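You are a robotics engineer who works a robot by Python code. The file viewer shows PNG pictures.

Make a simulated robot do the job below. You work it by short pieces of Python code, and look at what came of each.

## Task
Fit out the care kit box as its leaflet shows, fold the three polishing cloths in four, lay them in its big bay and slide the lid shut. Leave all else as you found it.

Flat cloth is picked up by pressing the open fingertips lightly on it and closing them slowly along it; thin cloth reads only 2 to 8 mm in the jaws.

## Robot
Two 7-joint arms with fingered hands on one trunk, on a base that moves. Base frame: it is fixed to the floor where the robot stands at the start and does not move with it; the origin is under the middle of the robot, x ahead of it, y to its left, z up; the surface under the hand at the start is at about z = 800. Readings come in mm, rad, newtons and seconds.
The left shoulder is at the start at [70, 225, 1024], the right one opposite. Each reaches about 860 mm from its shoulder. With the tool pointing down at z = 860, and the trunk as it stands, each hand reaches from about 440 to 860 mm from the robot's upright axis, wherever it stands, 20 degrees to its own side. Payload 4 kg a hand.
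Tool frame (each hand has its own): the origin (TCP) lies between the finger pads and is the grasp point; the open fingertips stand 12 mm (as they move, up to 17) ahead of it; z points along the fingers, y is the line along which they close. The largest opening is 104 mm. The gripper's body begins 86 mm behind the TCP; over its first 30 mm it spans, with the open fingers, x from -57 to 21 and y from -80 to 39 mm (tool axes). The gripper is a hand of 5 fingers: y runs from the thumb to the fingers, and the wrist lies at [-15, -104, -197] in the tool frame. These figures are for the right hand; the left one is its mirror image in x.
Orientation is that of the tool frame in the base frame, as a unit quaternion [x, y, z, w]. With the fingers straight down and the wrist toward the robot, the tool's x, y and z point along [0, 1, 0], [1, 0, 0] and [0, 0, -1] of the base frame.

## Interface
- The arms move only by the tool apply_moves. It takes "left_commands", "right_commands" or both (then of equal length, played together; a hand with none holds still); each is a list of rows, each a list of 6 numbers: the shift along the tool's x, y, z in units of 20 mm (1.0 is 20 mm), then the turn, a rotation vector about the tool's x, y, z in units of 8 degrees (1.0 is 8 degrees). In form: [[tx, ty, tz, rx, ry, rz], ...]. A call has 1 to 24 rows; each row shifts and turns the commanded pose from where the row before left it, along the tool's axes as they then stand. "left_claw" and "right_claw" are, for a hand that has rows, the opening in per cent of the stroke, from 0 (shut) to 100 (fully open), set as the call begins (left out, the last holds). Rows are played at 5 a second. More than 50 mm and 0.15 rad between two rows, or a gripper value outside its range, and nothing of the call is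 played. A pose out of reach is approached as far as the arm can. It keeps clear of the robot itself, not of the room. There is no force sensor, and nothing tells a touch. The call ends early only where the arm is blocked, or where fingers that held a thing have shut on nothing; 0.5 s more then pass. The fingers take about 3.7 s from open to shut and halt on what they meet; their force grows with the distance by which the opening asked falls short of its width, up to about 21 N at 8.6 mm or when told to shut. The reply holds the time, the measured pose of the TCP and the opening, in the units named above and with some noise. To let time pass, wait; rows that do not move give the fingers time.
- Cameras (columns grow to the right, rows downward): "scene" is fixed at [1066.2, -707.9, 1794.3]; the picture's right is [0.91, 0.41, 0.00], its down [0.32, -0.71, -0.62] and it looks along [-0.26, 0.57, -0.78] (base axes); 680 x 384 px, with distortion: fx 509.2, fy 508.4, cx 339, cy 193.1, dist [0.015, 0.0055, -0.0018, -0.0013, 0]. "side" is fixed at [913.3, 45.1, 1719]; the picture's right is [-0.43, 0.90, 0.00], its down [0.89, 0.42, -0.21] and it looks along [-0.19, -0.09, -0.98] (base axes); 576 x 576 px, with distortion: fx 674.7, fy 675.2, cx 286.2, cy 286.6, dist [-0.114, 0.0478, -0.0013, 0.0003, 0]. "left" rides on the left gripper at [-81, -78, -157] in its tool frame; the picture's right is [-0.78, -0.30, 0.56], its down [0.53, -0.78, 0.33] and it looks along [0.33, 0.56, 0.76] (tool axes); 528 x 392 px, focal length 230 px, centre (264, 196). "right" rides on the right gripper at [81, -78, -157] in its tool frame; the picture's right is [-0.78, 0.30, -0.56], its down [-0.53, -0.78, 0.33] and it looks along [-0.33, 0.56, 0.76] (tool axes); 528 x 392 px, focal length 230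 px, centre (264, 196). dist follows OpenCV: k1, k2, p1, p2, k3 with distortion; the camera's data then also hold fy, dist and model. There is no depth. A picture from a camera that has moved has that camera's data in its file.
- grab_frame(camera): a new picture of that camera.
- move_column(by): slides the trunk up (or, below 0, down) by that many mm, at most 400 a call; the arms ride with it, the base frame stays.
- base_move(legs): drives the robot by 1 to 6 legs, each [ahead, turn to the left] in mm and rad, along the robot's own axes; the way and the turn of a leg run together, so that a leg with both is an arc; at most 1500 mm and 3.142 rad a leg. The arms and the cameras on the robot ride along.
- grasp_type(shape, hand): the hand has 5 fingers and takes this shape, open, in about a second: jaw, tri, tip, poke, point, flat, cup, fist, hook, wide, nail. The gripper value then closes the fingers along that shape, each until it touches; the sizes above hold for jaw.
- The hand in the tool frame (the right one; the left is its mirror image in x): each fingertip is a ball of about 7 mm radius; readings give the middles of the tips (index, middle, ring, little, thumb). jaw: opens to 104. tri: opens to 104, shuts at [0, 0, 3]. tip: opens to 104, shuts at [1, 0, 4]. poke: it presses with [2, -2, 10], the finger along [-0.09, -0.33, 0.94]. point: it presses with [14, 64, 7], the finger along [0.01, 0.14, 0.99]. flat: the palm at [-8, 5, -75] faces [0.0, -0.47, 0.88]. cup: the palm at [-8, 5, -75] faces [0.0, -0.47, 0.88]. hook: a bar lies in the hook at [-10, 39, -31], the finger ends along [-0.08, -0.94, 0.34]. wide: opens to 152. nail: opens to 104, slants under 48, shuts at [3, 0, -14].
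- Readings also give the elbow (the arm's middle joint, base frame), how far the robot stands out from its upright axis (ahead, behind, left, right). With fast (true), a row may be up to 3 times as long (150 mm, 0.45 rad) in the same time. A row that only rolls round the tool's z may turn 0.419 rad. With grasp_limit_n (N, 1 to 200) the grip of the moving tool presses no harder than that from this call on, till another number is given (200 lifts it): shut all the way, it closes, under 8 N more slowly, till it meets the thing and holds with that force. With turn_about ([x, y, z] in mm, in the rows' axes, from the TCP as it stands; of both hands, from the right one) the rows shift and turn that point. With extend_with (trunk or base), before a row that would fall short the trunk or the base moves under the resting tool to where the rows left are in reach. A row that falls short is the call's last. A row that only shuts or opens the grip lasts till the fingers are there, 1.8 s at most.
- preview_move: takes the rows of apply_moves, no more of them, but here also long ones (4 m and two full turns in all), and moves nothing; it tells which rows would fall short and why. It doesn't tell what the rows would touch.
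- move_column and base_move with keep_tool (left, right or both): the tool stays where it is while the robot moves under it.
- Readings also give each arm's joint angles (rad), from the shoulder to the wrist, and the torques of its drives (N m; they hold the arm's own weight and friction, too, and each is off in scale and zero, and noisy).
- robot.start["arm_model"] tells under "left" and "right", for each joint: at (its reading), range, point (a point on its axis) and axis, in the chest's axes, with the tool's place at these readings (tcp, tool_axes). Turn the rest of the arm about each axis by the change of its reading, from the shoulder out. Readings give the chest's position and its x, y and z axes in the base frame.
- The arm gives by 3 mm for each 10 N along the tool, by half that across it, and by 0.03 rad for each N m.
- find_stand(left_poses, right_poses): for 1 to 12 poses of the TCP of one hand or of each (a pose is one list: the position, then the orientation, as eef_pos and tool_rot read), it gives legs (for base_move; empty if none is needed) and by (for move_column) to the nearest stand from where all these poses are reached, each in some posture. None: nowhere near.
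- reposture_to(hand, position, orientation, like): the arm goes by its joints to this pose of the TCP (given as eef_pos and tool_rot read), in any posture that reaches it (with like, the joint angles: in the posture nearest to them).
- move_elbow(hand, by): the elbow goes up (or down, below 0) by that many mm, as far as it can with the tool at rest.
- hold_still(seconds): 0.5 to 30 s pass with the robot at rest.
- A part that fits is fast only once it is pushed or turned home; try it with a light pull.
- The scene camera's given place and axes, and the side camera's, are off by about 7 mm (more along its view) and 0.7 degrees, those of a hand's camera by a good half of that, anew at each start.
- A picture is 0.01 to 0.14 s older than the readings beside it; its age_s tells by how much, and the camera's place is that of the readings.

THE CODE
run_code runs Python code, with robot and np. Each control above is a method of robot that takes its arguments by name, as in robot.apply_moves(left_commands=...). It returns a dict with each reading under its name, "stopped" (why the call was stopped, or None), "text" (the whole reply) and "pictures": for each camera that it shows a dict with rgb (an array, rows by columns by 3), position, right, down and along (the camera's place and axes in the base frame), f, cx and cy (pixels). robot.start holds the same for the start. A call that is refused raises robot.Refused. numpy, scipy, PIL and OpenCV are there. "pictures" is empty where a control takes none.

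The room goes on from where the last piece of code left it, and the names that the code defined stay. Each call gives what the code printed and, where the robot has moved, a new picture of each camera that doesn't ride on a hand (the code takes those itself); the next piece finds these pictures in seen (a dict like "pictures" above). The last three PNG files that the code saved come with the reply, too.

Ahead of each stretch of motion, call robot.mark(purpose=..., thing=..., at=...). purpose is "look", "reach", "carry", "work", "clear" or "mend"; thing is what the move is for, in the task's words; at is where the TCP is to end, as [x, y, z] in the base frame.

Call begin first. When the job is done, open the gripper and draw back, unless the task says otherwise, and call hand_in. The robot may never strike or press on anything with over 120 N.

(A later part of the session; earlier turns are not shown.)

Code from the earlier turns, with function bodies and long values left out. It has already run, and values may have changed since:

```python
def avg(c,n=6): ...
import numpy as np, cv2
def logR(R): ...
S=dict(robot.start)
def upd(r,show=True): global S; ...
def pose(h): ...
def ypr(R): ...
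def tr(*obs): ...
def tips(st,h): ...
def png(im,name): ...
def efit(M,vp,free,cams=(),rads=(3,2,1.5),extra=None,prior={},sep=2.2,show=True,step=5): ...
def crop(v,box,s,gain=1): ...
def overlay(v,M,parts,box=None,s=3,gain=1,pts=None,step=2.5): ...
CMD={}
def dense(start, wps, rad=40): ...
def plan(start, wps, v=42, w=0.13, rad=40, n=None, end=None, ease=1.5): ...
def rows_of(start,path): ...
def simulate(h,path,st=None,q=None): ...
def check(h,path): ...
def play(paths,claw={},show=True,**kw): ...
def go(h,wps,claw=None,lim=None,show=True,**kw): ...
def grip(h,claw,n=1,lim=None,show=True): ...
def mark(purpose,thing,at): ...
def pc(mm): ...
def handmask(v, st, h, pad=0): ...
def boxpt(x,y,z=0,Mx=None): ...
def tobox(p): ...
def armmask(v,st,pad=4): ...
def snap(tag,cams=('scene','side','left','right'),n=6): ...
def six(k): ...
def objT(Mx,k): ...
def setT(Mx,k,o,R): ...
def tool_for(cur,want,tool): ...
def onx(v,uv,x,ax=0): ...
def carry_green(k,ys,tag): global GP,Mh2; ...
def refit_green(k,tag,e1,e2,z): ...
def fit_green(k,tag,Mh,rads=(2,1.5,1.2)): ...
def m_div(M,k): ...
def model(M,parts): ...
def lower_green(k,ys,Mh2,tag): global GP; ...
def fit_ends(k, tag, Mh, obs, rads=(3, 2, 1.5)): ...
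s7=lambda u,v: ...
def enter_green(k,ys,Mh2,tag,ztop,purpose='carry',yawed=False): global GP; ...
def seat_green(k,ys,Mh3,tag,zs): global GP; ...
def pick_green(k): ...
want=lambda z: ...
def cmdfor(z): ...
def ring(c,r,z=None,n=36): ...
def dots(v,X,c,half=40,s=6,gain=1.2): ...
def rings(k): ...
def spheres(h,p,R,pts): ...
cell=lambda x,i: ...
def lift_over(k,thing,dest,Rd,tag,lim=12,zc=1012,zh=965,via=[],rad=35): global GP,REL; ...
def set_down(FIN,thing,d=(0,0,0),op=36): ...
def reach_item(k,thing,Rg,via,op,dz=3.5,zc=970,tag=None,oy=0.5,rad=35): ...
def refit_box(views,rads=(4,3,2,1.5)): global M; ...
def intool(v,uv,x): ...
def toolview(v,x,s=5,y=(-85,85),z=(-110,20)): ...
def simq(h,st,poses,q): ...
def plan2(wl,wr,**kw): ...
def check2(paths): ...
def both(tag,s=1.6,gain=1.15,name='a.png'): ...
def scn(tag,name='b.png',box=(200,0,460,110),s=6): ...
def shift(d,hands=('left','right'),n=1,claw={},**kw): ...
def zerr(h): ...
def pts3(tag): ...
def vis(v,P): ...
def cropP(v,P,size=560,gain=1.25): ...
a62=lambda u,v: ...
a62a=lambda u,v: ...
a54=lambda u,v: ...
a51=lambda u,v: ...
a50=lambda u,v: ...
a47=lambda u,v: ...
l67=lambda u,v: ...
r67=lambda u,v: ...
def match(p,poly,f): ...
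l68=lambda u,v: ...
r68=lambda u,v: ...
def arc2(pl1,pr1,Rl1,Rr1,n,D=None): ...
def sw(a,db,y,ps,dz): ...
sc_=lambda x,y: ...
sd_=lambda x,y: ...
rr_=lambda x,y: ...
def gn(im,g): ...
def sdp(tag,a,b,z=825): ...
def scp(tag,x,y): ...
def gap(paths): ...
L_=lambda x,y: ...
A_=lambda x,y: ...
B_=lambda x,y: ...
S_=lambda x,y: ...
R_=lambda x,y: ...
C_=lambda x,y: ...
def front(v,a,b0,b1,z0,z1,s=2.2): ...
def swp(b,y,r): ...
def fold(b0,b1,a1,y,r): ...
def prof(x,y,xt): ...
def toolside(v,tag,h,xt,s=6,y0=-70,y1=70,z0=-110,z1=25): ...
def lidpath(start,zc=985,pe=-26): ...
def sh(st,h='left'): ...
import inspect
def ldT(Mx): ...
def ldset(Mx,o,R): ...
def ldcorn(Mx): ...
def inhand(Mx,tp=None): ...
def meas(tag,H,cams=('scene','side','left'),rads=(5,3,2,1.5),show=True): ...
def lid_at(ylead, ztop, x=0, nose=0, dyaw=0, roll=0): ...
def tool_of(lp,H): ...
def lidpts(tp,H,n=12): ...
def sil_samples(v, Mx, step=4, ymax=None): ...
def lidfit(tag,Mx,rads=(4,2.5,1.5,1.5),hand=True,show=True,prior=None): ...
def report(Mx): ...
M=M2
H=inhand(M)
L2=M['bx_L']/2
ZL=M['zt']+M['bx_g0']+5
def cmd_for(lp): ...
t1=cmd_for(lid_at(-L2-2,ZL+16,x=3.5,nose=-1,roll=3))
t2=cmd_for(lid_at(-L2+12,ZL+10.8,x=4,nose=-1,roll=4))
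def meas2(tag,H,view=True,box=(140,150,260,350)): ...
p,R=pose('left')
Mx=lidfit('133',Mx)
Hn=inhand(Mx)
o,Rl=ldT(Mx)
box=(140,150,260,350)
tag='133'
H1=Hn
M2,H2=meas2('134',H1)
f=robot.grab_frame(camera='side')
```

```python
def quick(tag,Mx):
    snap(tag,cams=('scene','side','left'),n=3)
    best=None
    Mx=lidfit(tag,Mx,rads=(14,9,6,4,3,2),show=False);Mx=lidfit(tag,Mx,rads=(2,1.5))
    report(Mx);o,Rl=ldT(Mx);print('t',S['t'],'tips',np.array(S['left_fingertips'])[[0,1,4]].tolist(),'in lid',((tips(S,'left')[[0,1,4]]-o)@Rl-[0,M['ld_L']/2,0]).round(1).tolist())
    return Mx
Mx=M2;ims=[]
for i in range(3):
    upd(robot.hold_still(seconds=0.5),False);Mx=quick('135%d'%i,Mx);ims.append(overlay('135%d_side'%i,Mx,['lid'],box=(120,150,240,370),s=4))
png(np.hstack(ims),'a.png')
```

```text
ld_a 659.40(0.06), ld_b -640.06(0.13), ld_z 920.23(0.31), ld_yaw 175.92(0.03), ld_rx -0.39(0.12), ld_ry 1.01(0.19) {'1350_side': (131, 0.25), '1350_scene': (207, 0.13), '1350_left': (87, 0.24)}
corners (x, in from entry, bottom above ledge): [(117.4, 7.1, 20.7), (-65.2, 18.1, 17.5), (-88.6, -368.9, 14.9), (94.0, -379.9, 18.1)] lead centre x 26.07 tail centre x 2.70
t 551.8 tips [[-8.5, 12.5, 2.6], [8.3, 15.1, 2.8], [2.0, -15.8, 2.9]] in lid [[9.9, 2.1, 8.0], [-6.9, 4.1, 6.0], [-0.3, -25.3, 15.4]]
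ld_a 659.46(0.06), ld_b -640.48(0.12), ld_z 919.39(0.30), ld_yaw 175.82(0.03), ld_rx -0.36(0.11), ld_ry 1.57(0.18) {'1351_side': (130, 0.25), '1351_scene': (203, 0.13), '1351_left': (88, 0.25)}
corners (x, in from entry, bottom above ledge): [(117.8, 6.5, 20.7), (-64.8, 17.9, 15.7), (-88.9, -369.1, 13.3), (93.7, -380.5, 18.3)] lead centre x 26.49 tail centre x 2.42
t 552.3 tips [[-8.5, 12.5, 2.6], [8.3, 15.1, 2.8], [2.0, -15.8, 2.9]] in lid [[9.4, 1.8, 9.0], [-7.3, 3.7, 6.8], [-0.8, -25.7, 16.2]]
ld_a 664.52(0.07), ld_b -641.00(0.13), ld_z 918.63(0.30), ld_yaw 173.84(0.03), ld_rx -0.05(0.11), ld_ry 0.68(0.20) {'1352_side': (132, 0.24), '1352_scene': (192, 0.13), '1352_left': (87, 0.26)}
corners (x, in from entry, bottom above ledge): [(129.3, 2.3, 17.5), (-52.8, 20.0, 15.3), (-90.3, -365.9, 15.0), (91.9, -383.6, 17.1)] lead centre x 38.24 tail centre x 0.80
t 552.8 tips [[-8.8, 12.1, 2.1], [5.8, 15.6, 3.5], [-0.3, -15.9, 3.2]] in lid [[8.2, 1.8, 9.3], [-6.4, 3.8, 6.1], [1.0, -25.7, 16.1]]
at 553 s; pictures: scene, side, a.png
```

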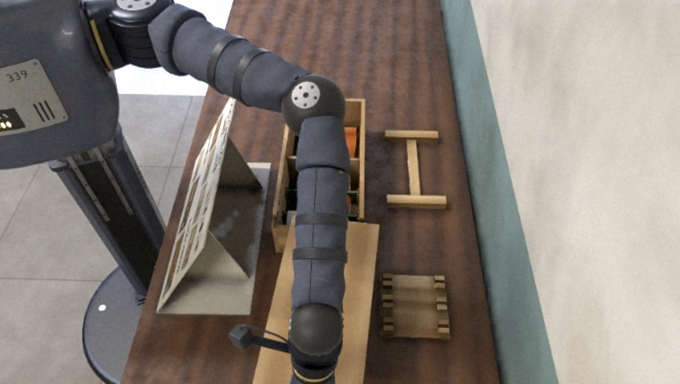

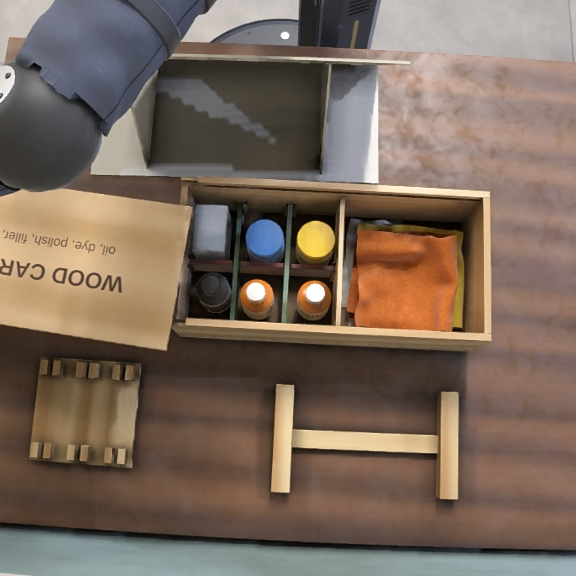

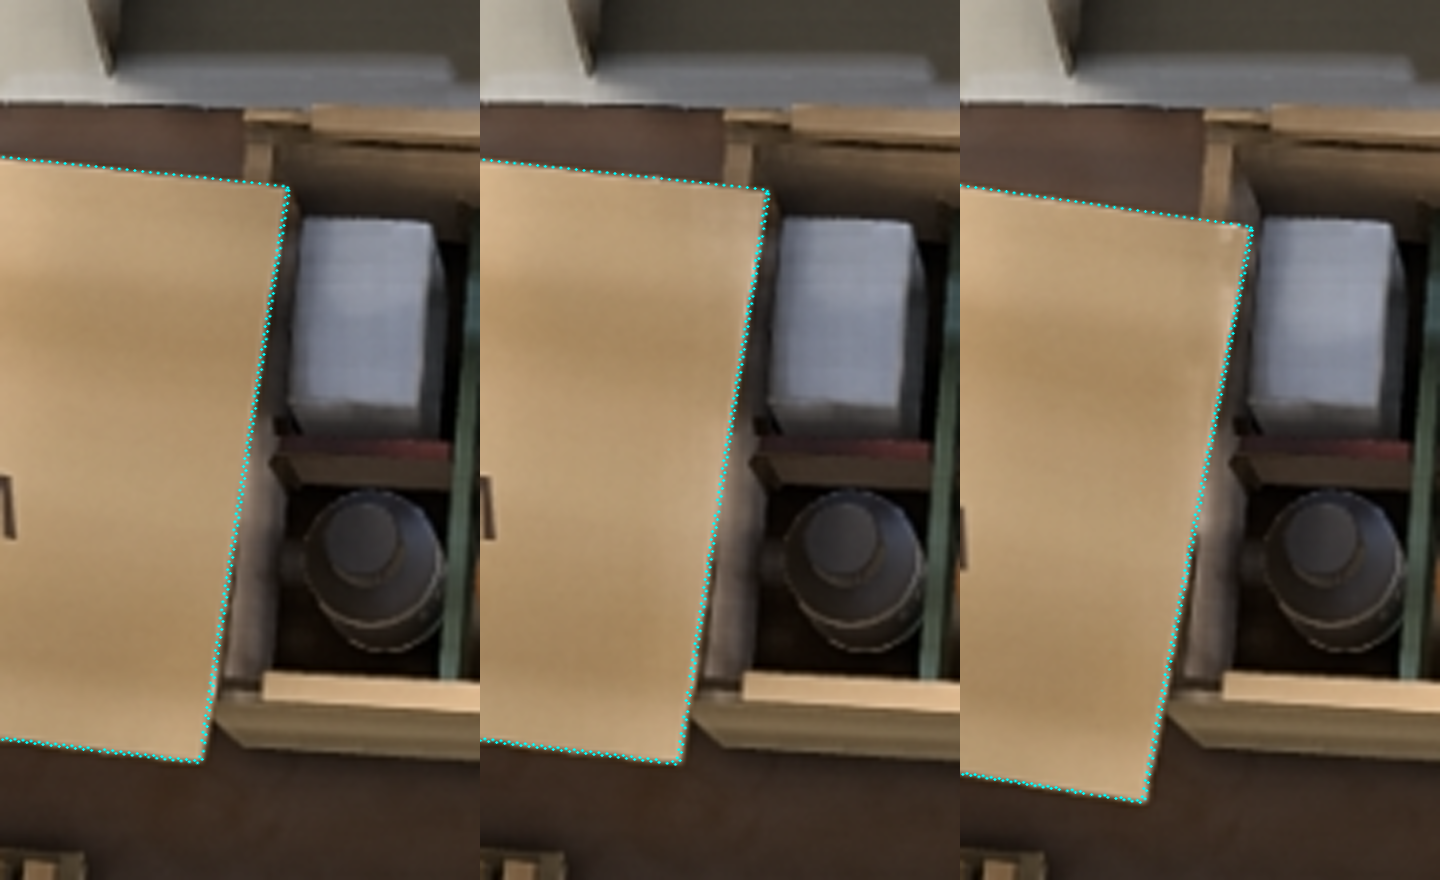

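```python
M=Mx;H=inhand(M);LL=M['ld_L']
def lp(d,h,x,ht,roll,xt=0):
    # d: lead edge depth in from the entry, h/ht: bottom of lead/tail above the ledge, x/xt: lead/tail off centre
    return lid_at(-L2+d,ZL+h,x=x,nose=np.degrees((h-ht)/LL),dyaw=-np.degrees((x-xt)/LL),roll=roll)
A_=cmd_for(lp(11.5,9.5,24,6,4));B_=cmd_for(lp(13,8.4,-9,5,4));C_=cmd_for(lp(13.5,-6,-9,-2,-0.5))
pth=plan(CMD['left'],[A_],n=4)+plan(A_,[B_],n=5)+plan(B_,[C_],n=5)
for t in (A_,B_,C_): print(t[0],ypr(t[1]))
mark('carry','lid',C_[0])
play({'left':pth})
p,R=pose('left');Mx=ldset(M,*lp(13,0,0,0,0))
Mx=quick('136',Mx)
def show2(tag,Mx,box=(130,150,250,350),sb=(245,180,385,280)):
    png(np.hstack([overlay(tag+'_side',Mx,['lid','box'],box=box,s=5),crop(tag+'_side',box,5)]),'a.png')
    png(np.hstack([overlay(tag+'_scene',Mx,['lid','box'],box=sb,s=6),crop(tag+'_scene',sb,6)]),'b.png')
show2('136',Mx)
```

```text
[ 644.  -824.6  922.4] [-89.9 -17.8   0.8]
[ 643.2 -823.6  921.4] [-85.1 -17.8   0.8]
[ 644.3 -822.9  914.2] [-86.5 -17.   -4. ]
t 556.0 stand [ 137.5 -352.7  -67.8 1291.3]
  left [ 643.4 -823.1  915.1] [-87.  -17.1  -4.2] err [-0.8 -0.2  0.9] [ 0.1  0.2 -0.5] w 15.0 elb [ 656.  -500.5 1270. ] q [1.52, 0.7, -2.04, 1.14, 1.81, -0.75, 0.07]
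ld_a 644.32(0.08), ld_b -639.51(0.15), ld_z 908.56(0.36), ld_yaw 181.39(0.04), ld_rx -3.18(0.12), ld_ry 10.56(0.13) {'136_side': (111, 0.28), '136_scene': (154, 0.25), '136_left': (86, 0.19)}
corners (x, in from entry, bottom above ledge): [(82.4, 15.2, 33.6), (-97.4, 10.7, 0.2), (-83.8, -376.2, -21.4), (96.0, -371.7, 12.1)] lead centre x -7.51 tail centre x 6.12
t 556.0 tips [[-8.6, 12.2, 3.7], [11.7, 16.1, 2.7], [2.2, -14.7, 2.2]] in lid [[11.7, 0.3, 13.2], [-8.1, 3.4, 8.0], [0.4, -25.9, 18.3]]
at 556 s; pictures: scene, side, a.png, b.png
```

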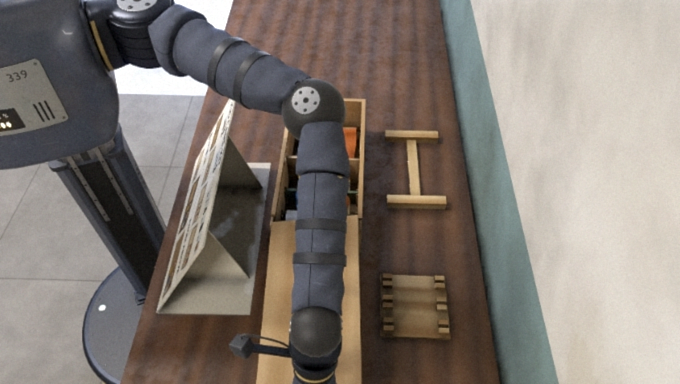

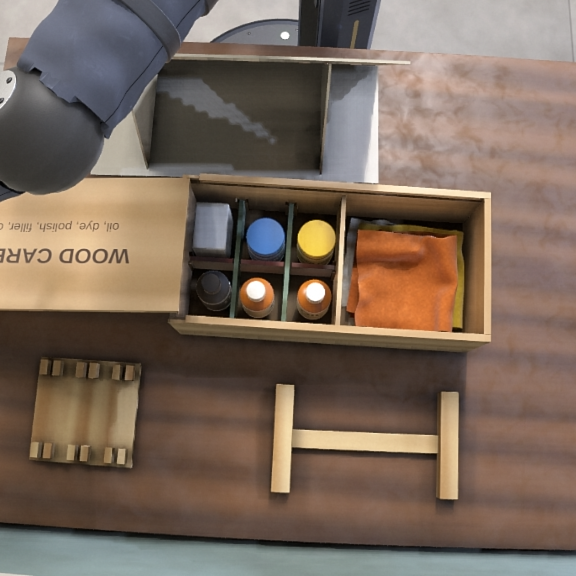

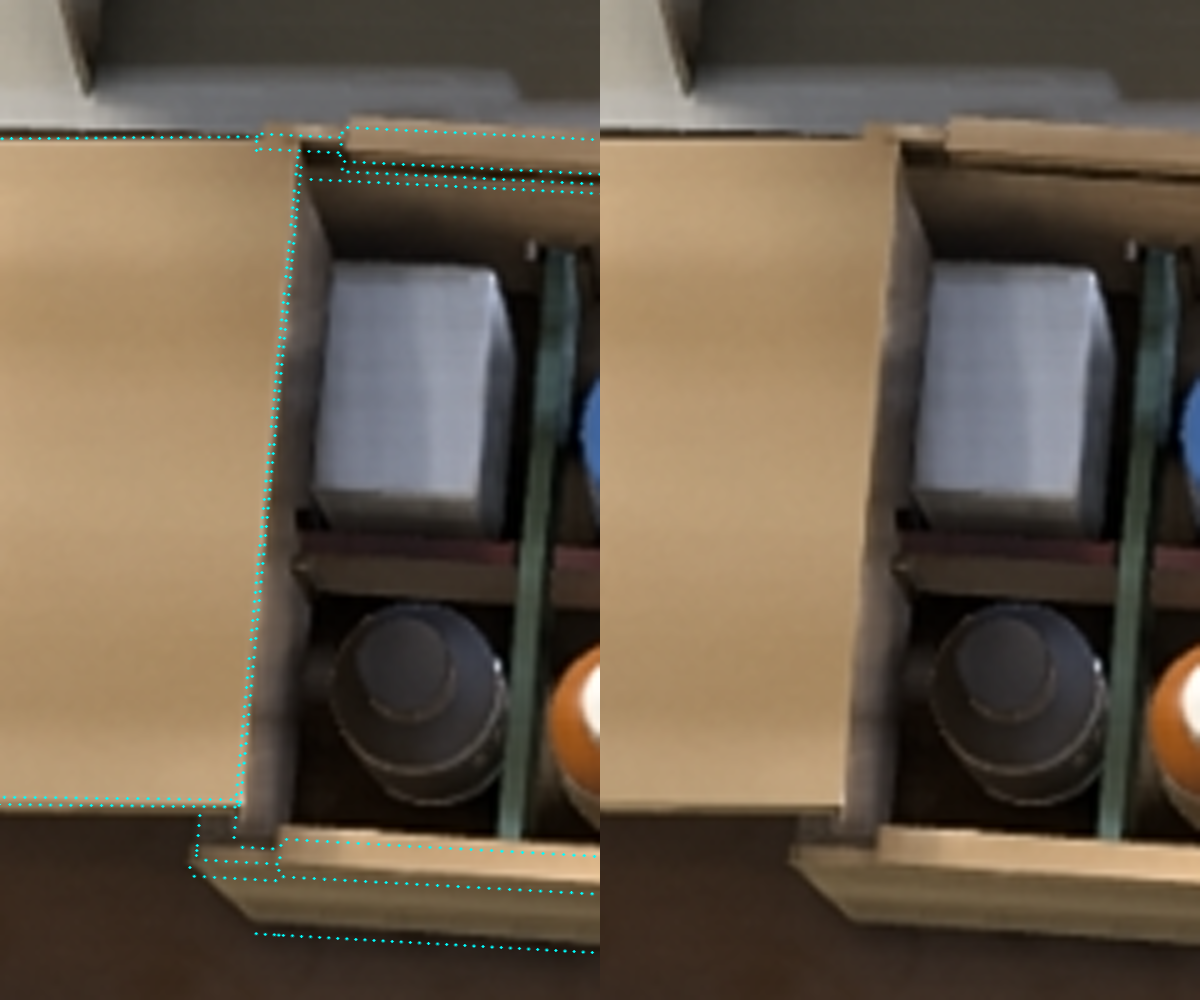

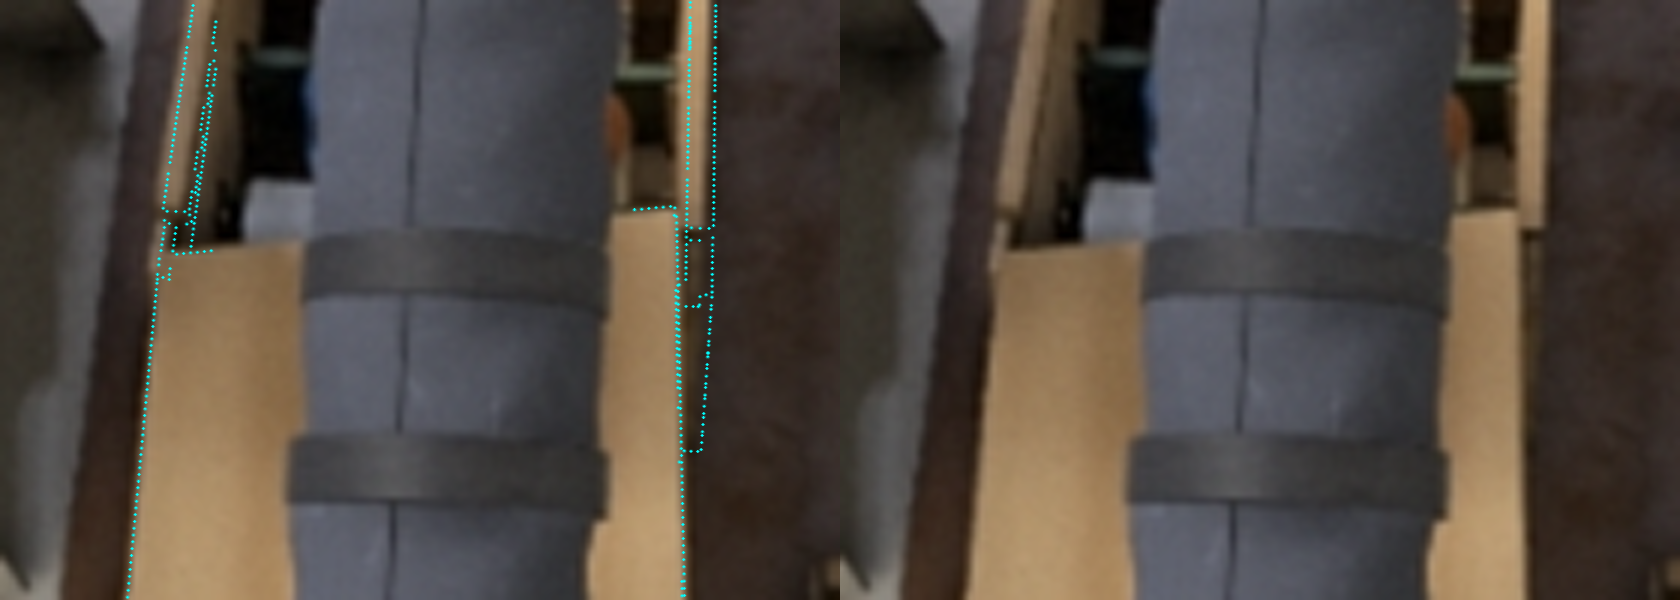

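```python
Mb=efit(Mx,{'136_side':['box'],'136_scene':['box']},['bx_a','bx_b','bx_yaw'],rads=(4,3,2,1.5))
Mb=lidfit('136',Mb);report(Mb)
png(np.hstack([overlay('1352_left',M,['lid'],box=(200,160,400,320),s=4,gain=1.2),overlay('136_left',Mb,['lid'],box=(200,160,400,320),s=4,gain=1.2,pts=tips(S,'left'))]),'c.png')
png(np.vstack([np.hstack([crop(t+'_left',(220,195,330,295),5,1.2) for t in ts]) for ts in (('128','129','130'),('131','132','136'))]),'a.png')
print({k:v for k,v in S.items() if k.startswith('left')})
```

```text
bx_a 647.86(0.04), bx_b -259.87(0.06), bx_yaw -1.31(0.02)
{'136_side': (514, 0.13), '136_scene': (203, 0.12)}
ld_a 644.31(0.08), ld_b -639.49(0.15), ld_z 908.57(0.35), ld_yaw 181.39(0.04), ld_rx -3.18(0.12), ld_ry 10.57(0.13) {'136_side': (112, 0.25), '136_scene': (156, 0.25), '136_left': (86, 0.13)}
corners (x, in from entry, bottom above ledge): [(85.9, 15.6, 33.7), (-93.9, 9.0, 0.2), (-75.7, -377.7, -21.3), (104.1, -371.1, 12.2)] lead centre x -4.00 tail centre x 14.23
{'left_eef_pos': [910.3, -512.6, 915.1], 'left_tool_rot': [0.962, 0.224, -0.068, -0.137], 'left_grip_width': 15.0, 'left_shape': 'tri', 'left_fingertips': [[-8.6, 12.2, 3.7], [11.7, 16.1, 2.7], [24.5, -3.5, -66.5], [36.8, -5.8, -71.2], [2.2, -14.7, 2.2]], 'left_joint angles': [1.522, 0.702, -2.039, 1.143, 1.808, -0.752, 0.073], 'left_joint torques': [17.82, -0.1, 7.39, -2.03, 0.58, 0.11, 0.09], 'left_elbow': [798.0, -210.0, 1270.0], "left joints allow a turn about the tool's z of": [0.873, -1.92]}
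at 556 s; pictures: c.png, a.png
```

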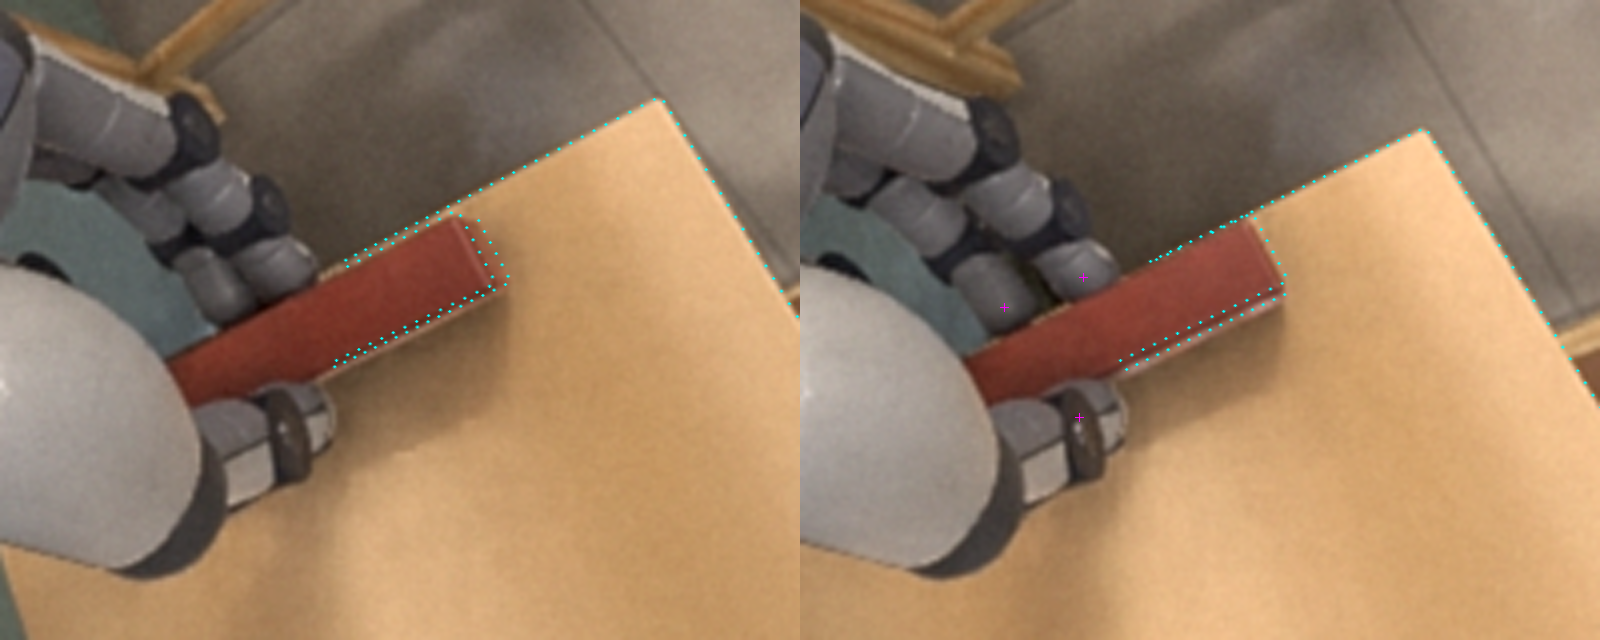

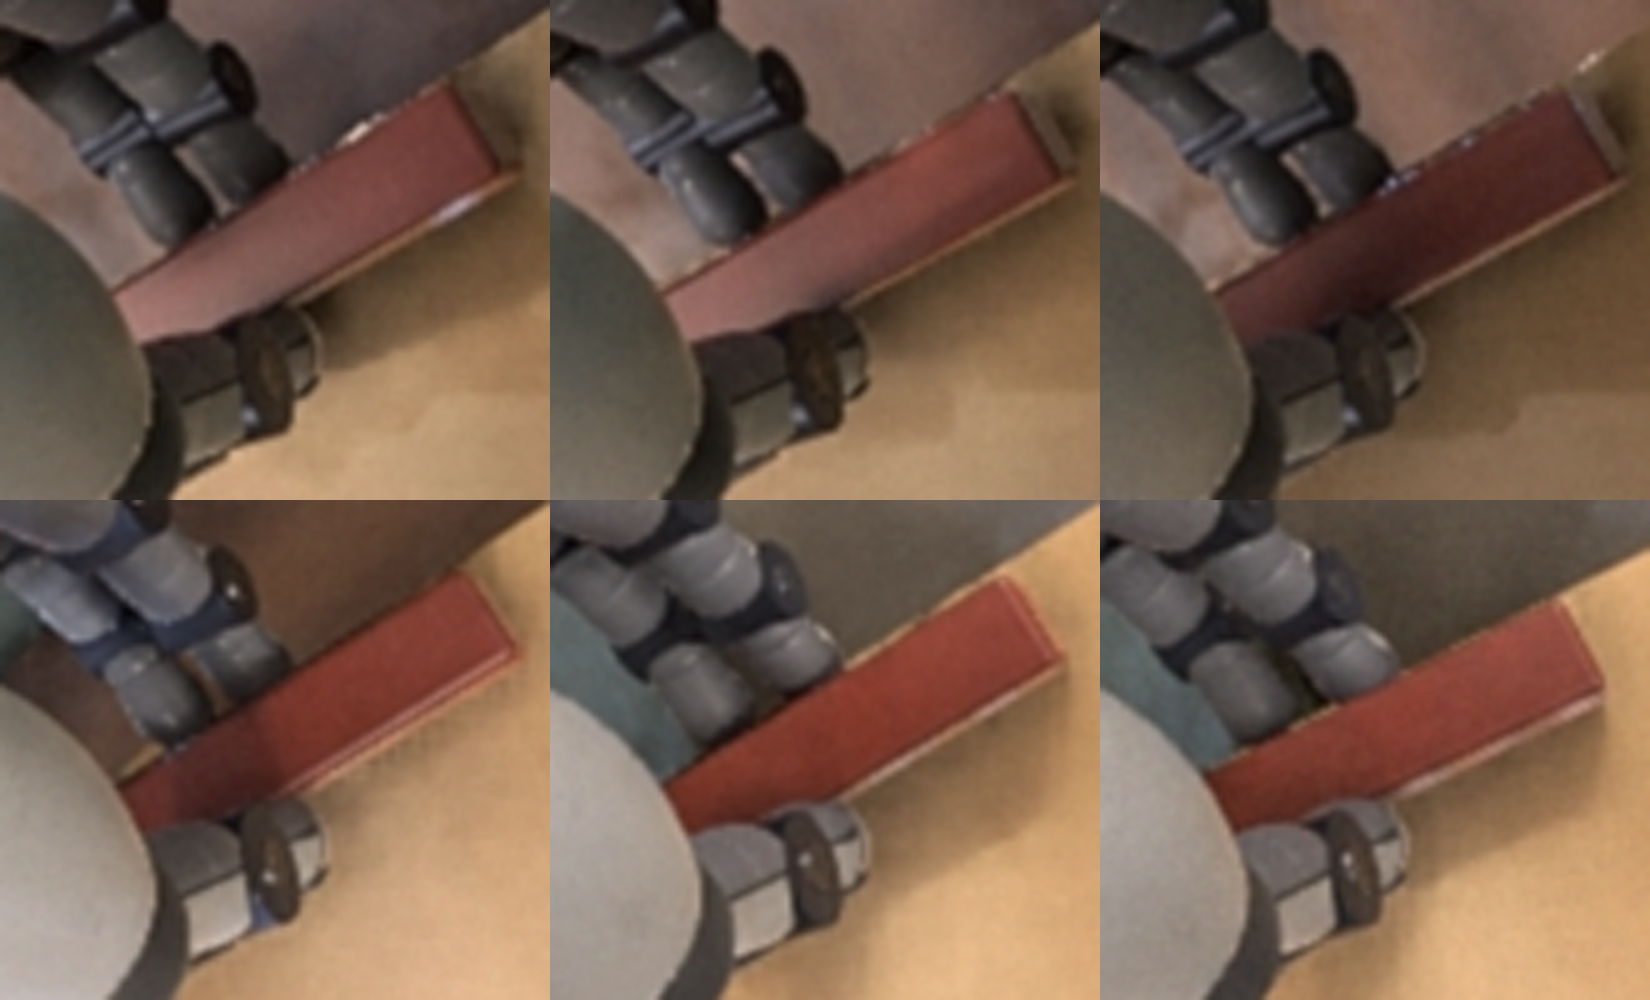

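```python
M=Mb;H=inhand(M)
r_=4.5
A_=cmd_for(lp(14.5,91.5*np.sin(np.radians(r_))-1,-93.7+91.5*np.cos(np.radians(r_)),0,r_,xt=2))
print(A_[0],ypr(A_[1]))
pth=plan(CMD['left'],[A_],n=5)
if check('left',pth):
    mark('carry','lid',A_[0])
    play({'left':pth},grasp_limit_n=10)
    p,R=pose('left');Mx=ldset(M,p+R@H[0],R@H[1])
    Mx=quick('137',Mx)
    Mx=efit(Mx,{'137_side':['box'],'137_scene':['box']},['bx_a','bx_b','bx_yaw'],rads=(4,3,2,1.5));report(Mx)
    Hn=inhand(Mx);print('in-hand change',Hn[0]-H[0],np.degrees(logR(H[1].T@Hn[1])))
    show2('137',Mx)
    png(np.hstack([overlay('136_left',M,['lid'],box=(200,160,400,320),s=4,gain=1.2),overlay('137_left',Mx,['lid'],box=(200,160,400,320),s=4,gain=1.2,pts=tips(S,'left'))]),'c.png')
```

```text
[ 634.1 -820.6  918.7] [-90.1 -14.9 -10.4]
sim left rows 5 ikerr 0.000 leaflet 161 swivel 110..114 (end 110) reach 560 limit 0.53 q [1.48, 0.75, -1.96, 1.14, 1.92, -0.75, -0.06]
preview: every row is in reach
t 557.2 stand [ 137.5 -352.6  -67.8 1291.3]
  left [ 633.7 -821.   919.4] [-90.1 -15.  -10.2] err [-0.4 -0.4  0.7] [ 0.1 -0.1 -0.1] w 17.9 elb [ 662.7 -487.1 1260. ] q [1.48, 0.74, -1.95, 1.14, 1.91, -0.76, -0.05]
ld_a 637.70(0.09), ld_b -638.14(0.12), ld_z 903.51(0.35), ld_yaw 179.07(0.04), ld_rx -0.29(0.12), ld_ry 0.53(0.22) {'137_side': (111, 0.25), '137_scene': (89, 0.13), '137_left': (86, 0.13)}
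corners (x, in from entry, bottom above ledge): [(88.7, 14.6, 2.9), (-94.3, 13.4, 1.2), (-91.7, -374.3, -0.7), (91.2, -373.1, 0.9)] lead centre x -2.78 tail centre x -0.26
t 557.2 tips [[-7.3, 13.7, 2.8], [8.5, 16.6, 2.3], [-0.9, -15.8, 2.2]] in lid [[8.4, 1.9, 12.0], [-7.2, 3.9, 8.9], [2.4, -26.9, 18.9]]
bx_a 647.32(0.04), bx_b -259.48(0.06), bx_yaw -1.65(0.02)
{'137_side': (490, 0.13), '137_scene': (304, 0.12)}
corners (x, in from entry, bottom above ledge): [(90.4, 14.8, 2.9), (-92.6, 12.5, 1.2), (-87.7, -375.2, -0.7), (95.2, -372.9, 0.9)] lead centre x -1.12 tail centre x 3.75
in-hand change [-0.   0.7  1.7] [ 0.7 -4.2 -0.7]
at 557 s; pictures: scene, side, a.png, b.png, c.png
```

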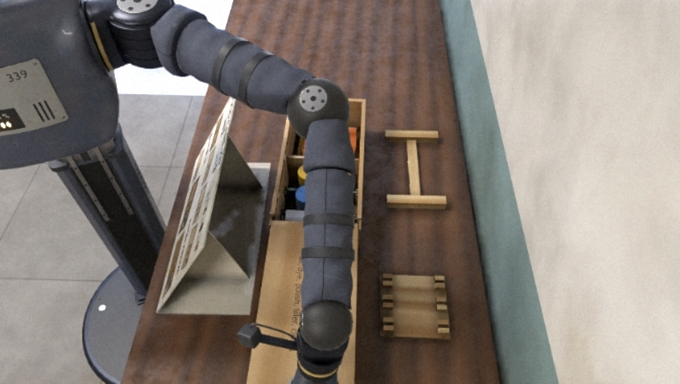

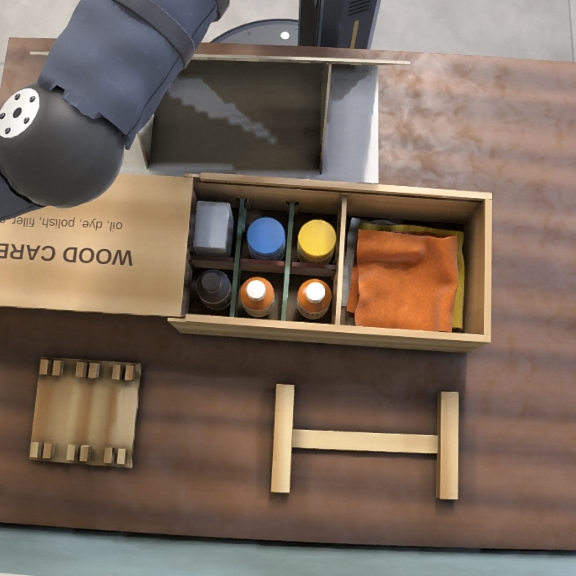

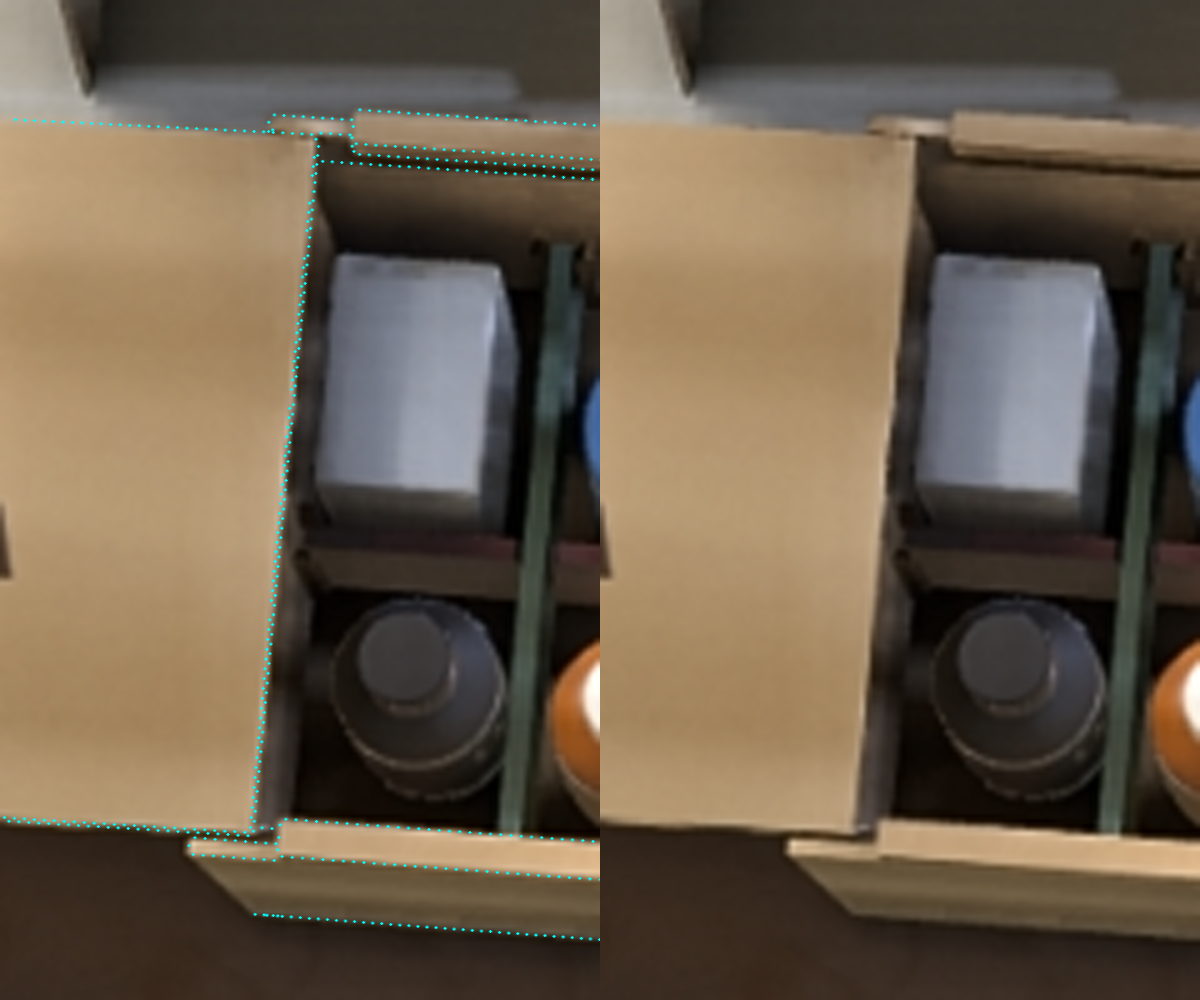

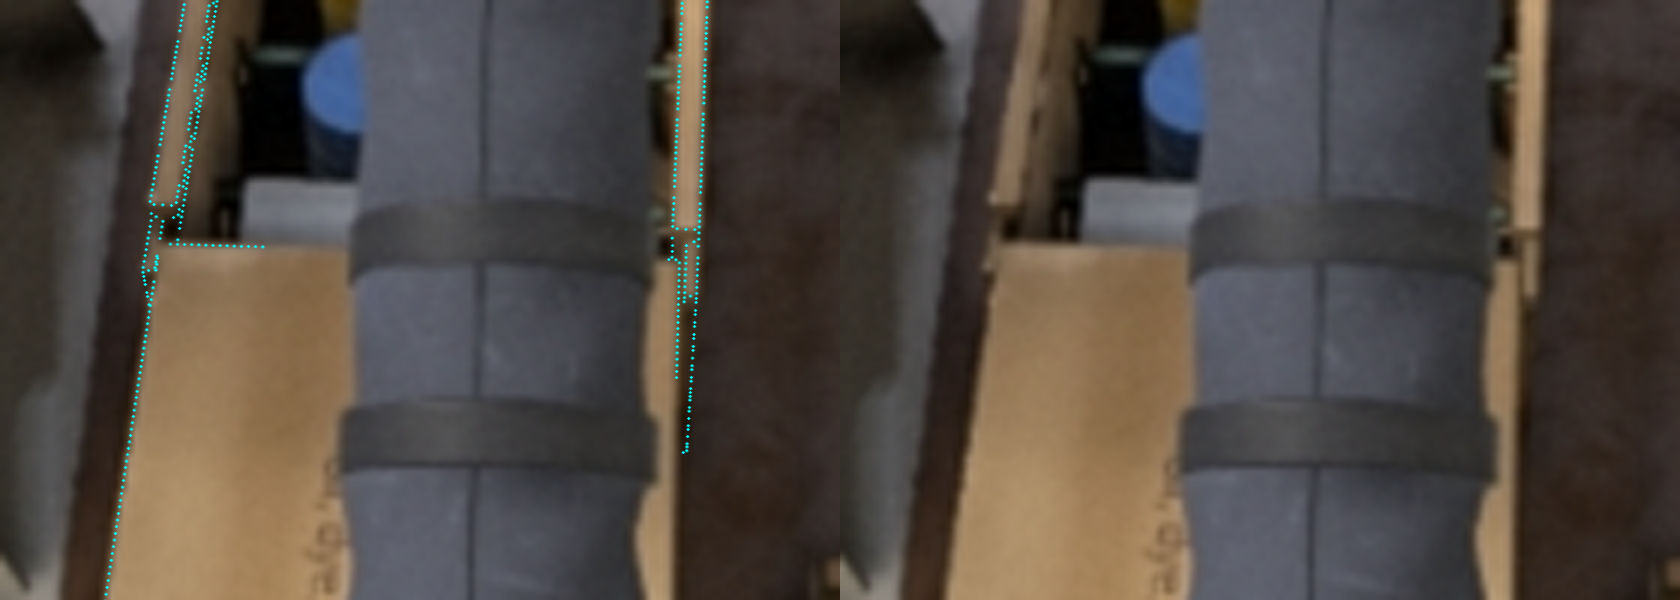

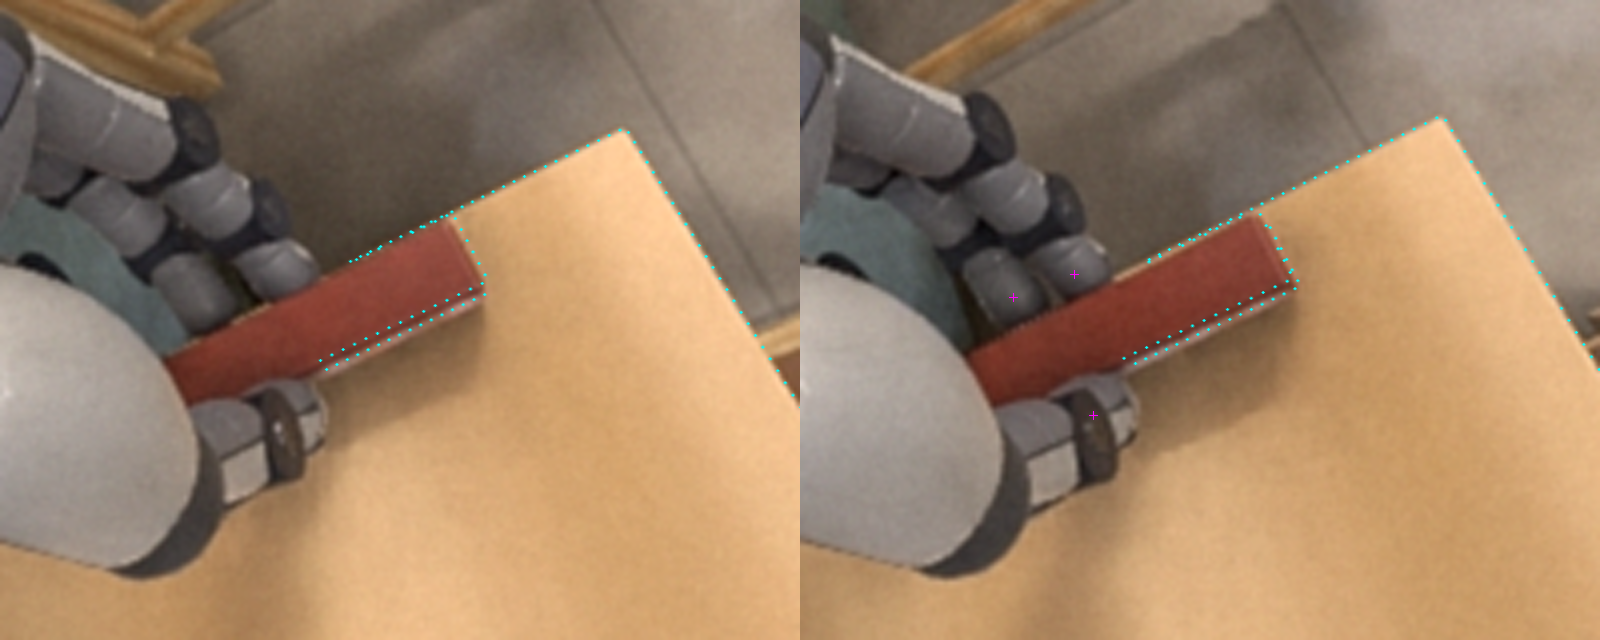

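```python
M=Mx;H=inhand(M)
A_=cmd_for(lp(16,-4,4,0.5,-0.5,xt=0.5));B_=cmd_for(lp(34,-4,4,0.5,-0.5,xt=0))
print(B_[0],ypr(B_[1]))
pth=plan(CMD['left'],[A_],n=2)+plan(A_,[B_],n=4)
mark('work','lid',B_[0])
play({'left':pth})
def after(tag,guess,box=(130,150,250,350),sb=(245,180,385,280),rads=(8,5,3,2)):
    snap(tag,cams=('scene','side','left'),n=4);Mx=ldset(M,*guess)
    Mx=efit(Mx,{tag+'_side':['box'],tag+'_scene':['box']},['bx_a','bx_b','bx_yaw'],rads=(5,3,2,1.5))
    Mx=lidfit(tag,Mx,rads=rads,show=False);Mx=lidfit(tag,Mx,rads=(2,1.5));report(Mx)
    o,Rl=ldT(Mx);print('tips',np.array(S['left_fingertips'])[[0,1,4]].tolist(),'in lid',((tips(S,'left')[[0,1,4]]-o)@Rl-[0,M['ld_L']/2,0]).round(1).tolist())
    show2(tag,Mx,box,sb);return Mx
Mx=after('138',lp(34,0,0,0,0))
```

```text
[ 631.5 -799.8  919. ] [-91.6 -13.9 -11.4]
t 559.0 stand [ 137.3 -352.4  -67.8 1291.3]
  left [ 630.7 -800.1  919.8] [-91.6 -14.  -11.7] err [-0.8 -0.3  0.8] [0.1 0.3 0.1] w 17.9 elb [ 672.5 -466.2 1264. ] q [1.49, 0.82, -1.98, 1.24, 1.93, -0.72, -0.07]
bx_a 647.17(0.04), bx_b -259.26(0.06), bx_yaw -1.76(0.02)
{'138_side': (487, 0.13), '138_scene': (252, 0.12)}
ld_a 636.28(0.09), ld_b -616.85(0.11), ld_z 903.78(0.33), ld_yaw 178.63(0.04), ld_rx -0.00(0.13), ld_ry 0.16(0.23) {'138_side': (102, 0.25), '138_scene': (88, 0.12), '138_left': (86, 0.13)}
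corners (x, in from entry, bottom above ledge): [(90.3, 35.3, 1.6), (-92.7, 34.0, 1.1), (-90.1, -353.7, 1.1), (92.9, -352.4, 1.6)] lead centre x -1.24 tail centre x 1.41
tips [[-7.3, 13.7, 2.8], [8.5, 16.6, 2.3], [-0.9, -15.8, 2.2]] in lid [[8.9, 2.5, 11.5], [-6.6, 4.7, 8.1], [2.4, -26.3, 18.0]]
at 559 s; pictures: scene, side, a.png, b.png
```

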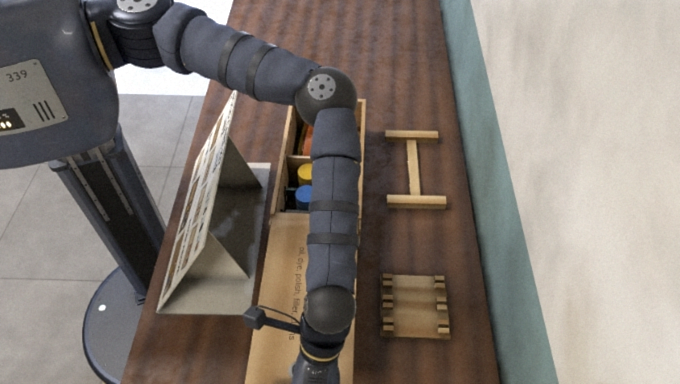

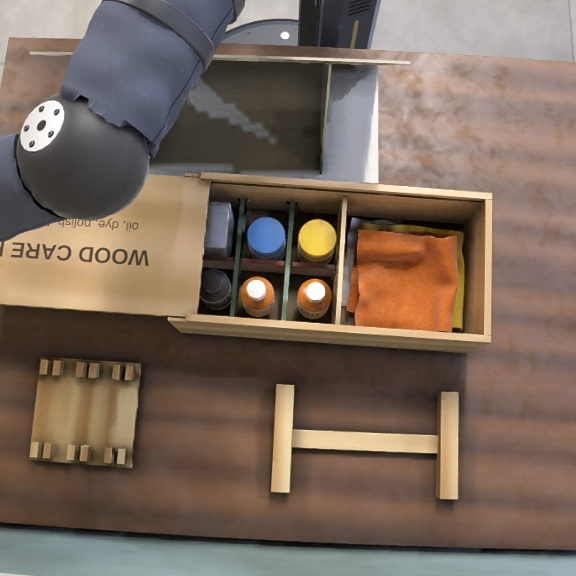

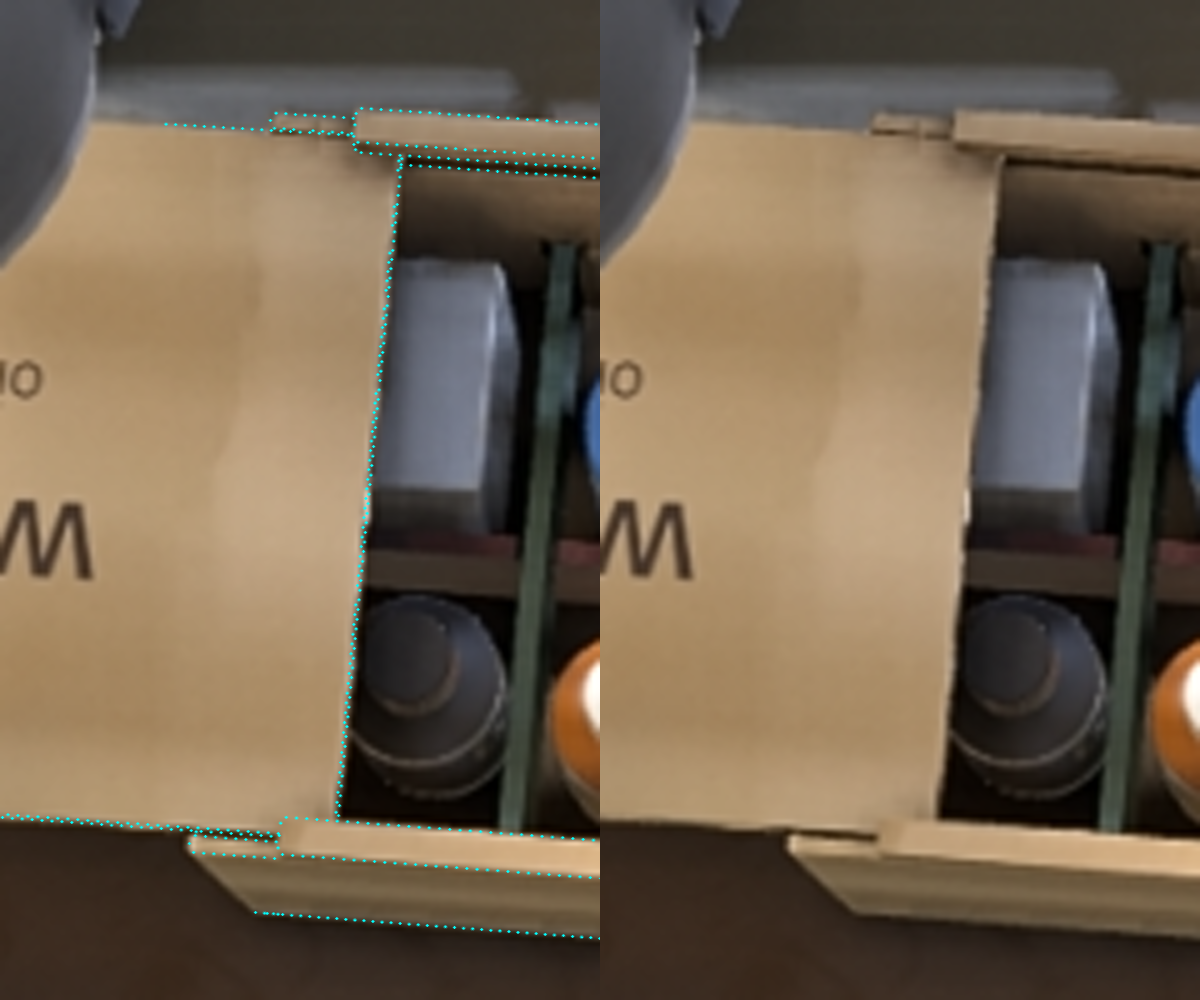

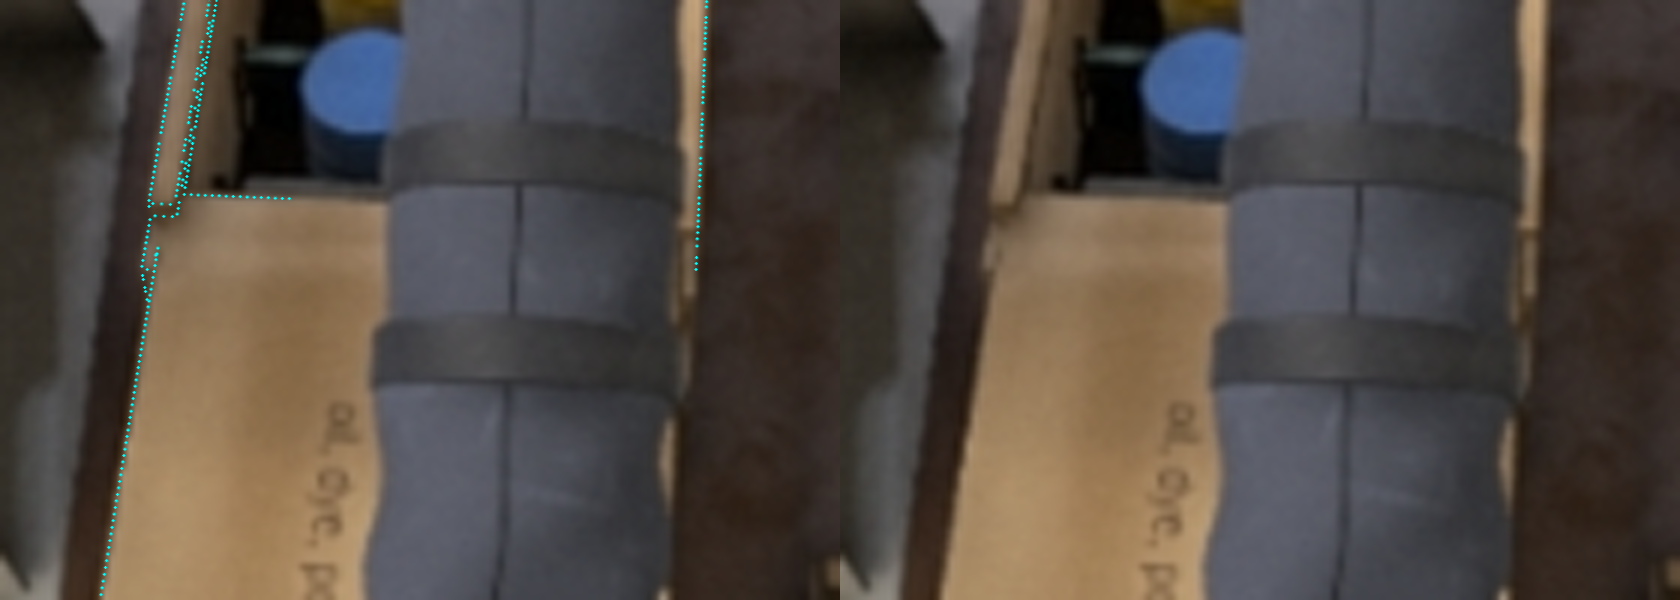

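```python
M=Mx;H=inhand(M)
A_=cmd_for(lp(60,2.5,2.5,1.3,0.1,xt=0.3));B_=cmd_for(lp(200,3,2.5,1.3,0.1,xt=0))
pth=plan(CMD['left'],[A_+(15,),B_],v=15,ease=2)
print(B_[0],ypr(B_[1]))
if check('left',pth):
    mark('work','lid',B_[0])
    play({'left':pth})
    Mx=after('139',lp(200,1.3,0,1.3,0),box=(170,150,370,350),sb=(245,130,385,280))
```

```text
[ 635.3 -634.6  919. ] [-92.4 -14.2 -11.5]
sim left rows 14 ikerr 0.000 leaflet 106 swivel 111..112 (end 111) reach 543 limit 0.45 q [1.59, 1.29, -2.11, 1.77, 1.68, -0.65, 0.01]
preview: every row is in reach
t 563.0 stand [ 137.4 -352.4  -67.8 1290. ]
  left [ 635.  -635.2  918.6] [-92.6 -14.3 -11.6] err [-0.4 -0.6 -0.4] [ 0.2  0.  -0.1] w 18.0 elb [ 701.7 -312.7 1281. ] q [1.58, 1.3, -2.09, 1.77, 1.68, -0.66, 0.01]
bx_a 646.95(0.04), bx_b -259.07(0.07), bx_yaw -1.82(0.02)
{'139_side': (397, 0.13), '139_scene': (161, 0.13)}
ld_a 641.19(0.15), ld_b -451.20(0.13), ld_z 903.75(0.30), ld_yaw 178.64(0.07), ld_rx -0.09(0.10), ld_ry -0.13(0.23) {'139_side': (75, 0.26), '139_scene': (119, 0.13), '139_left': (87, 0.25)}
corners (x, in from entry, bottom above ledge): [(90.3, 200.9, 1.4), (-92.7, 199.5, 1.8), (-89.6, -188.2, 1.3), (93.4, -186.8, 0.8)] lead centre x -1.22 tail centre x 1.88
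tips [[-7.3, 13.7, 2.8], [9.0, 14.4, 2.9], [-0.2, -15.3, 2.2]] in lid [[9.9, 3.0, 10.5], [-6.1, 3.2, 7.1], [2.2, -25.1, 16.8]]
at 563 s; pictures: scene, side, a.png, b.png
```

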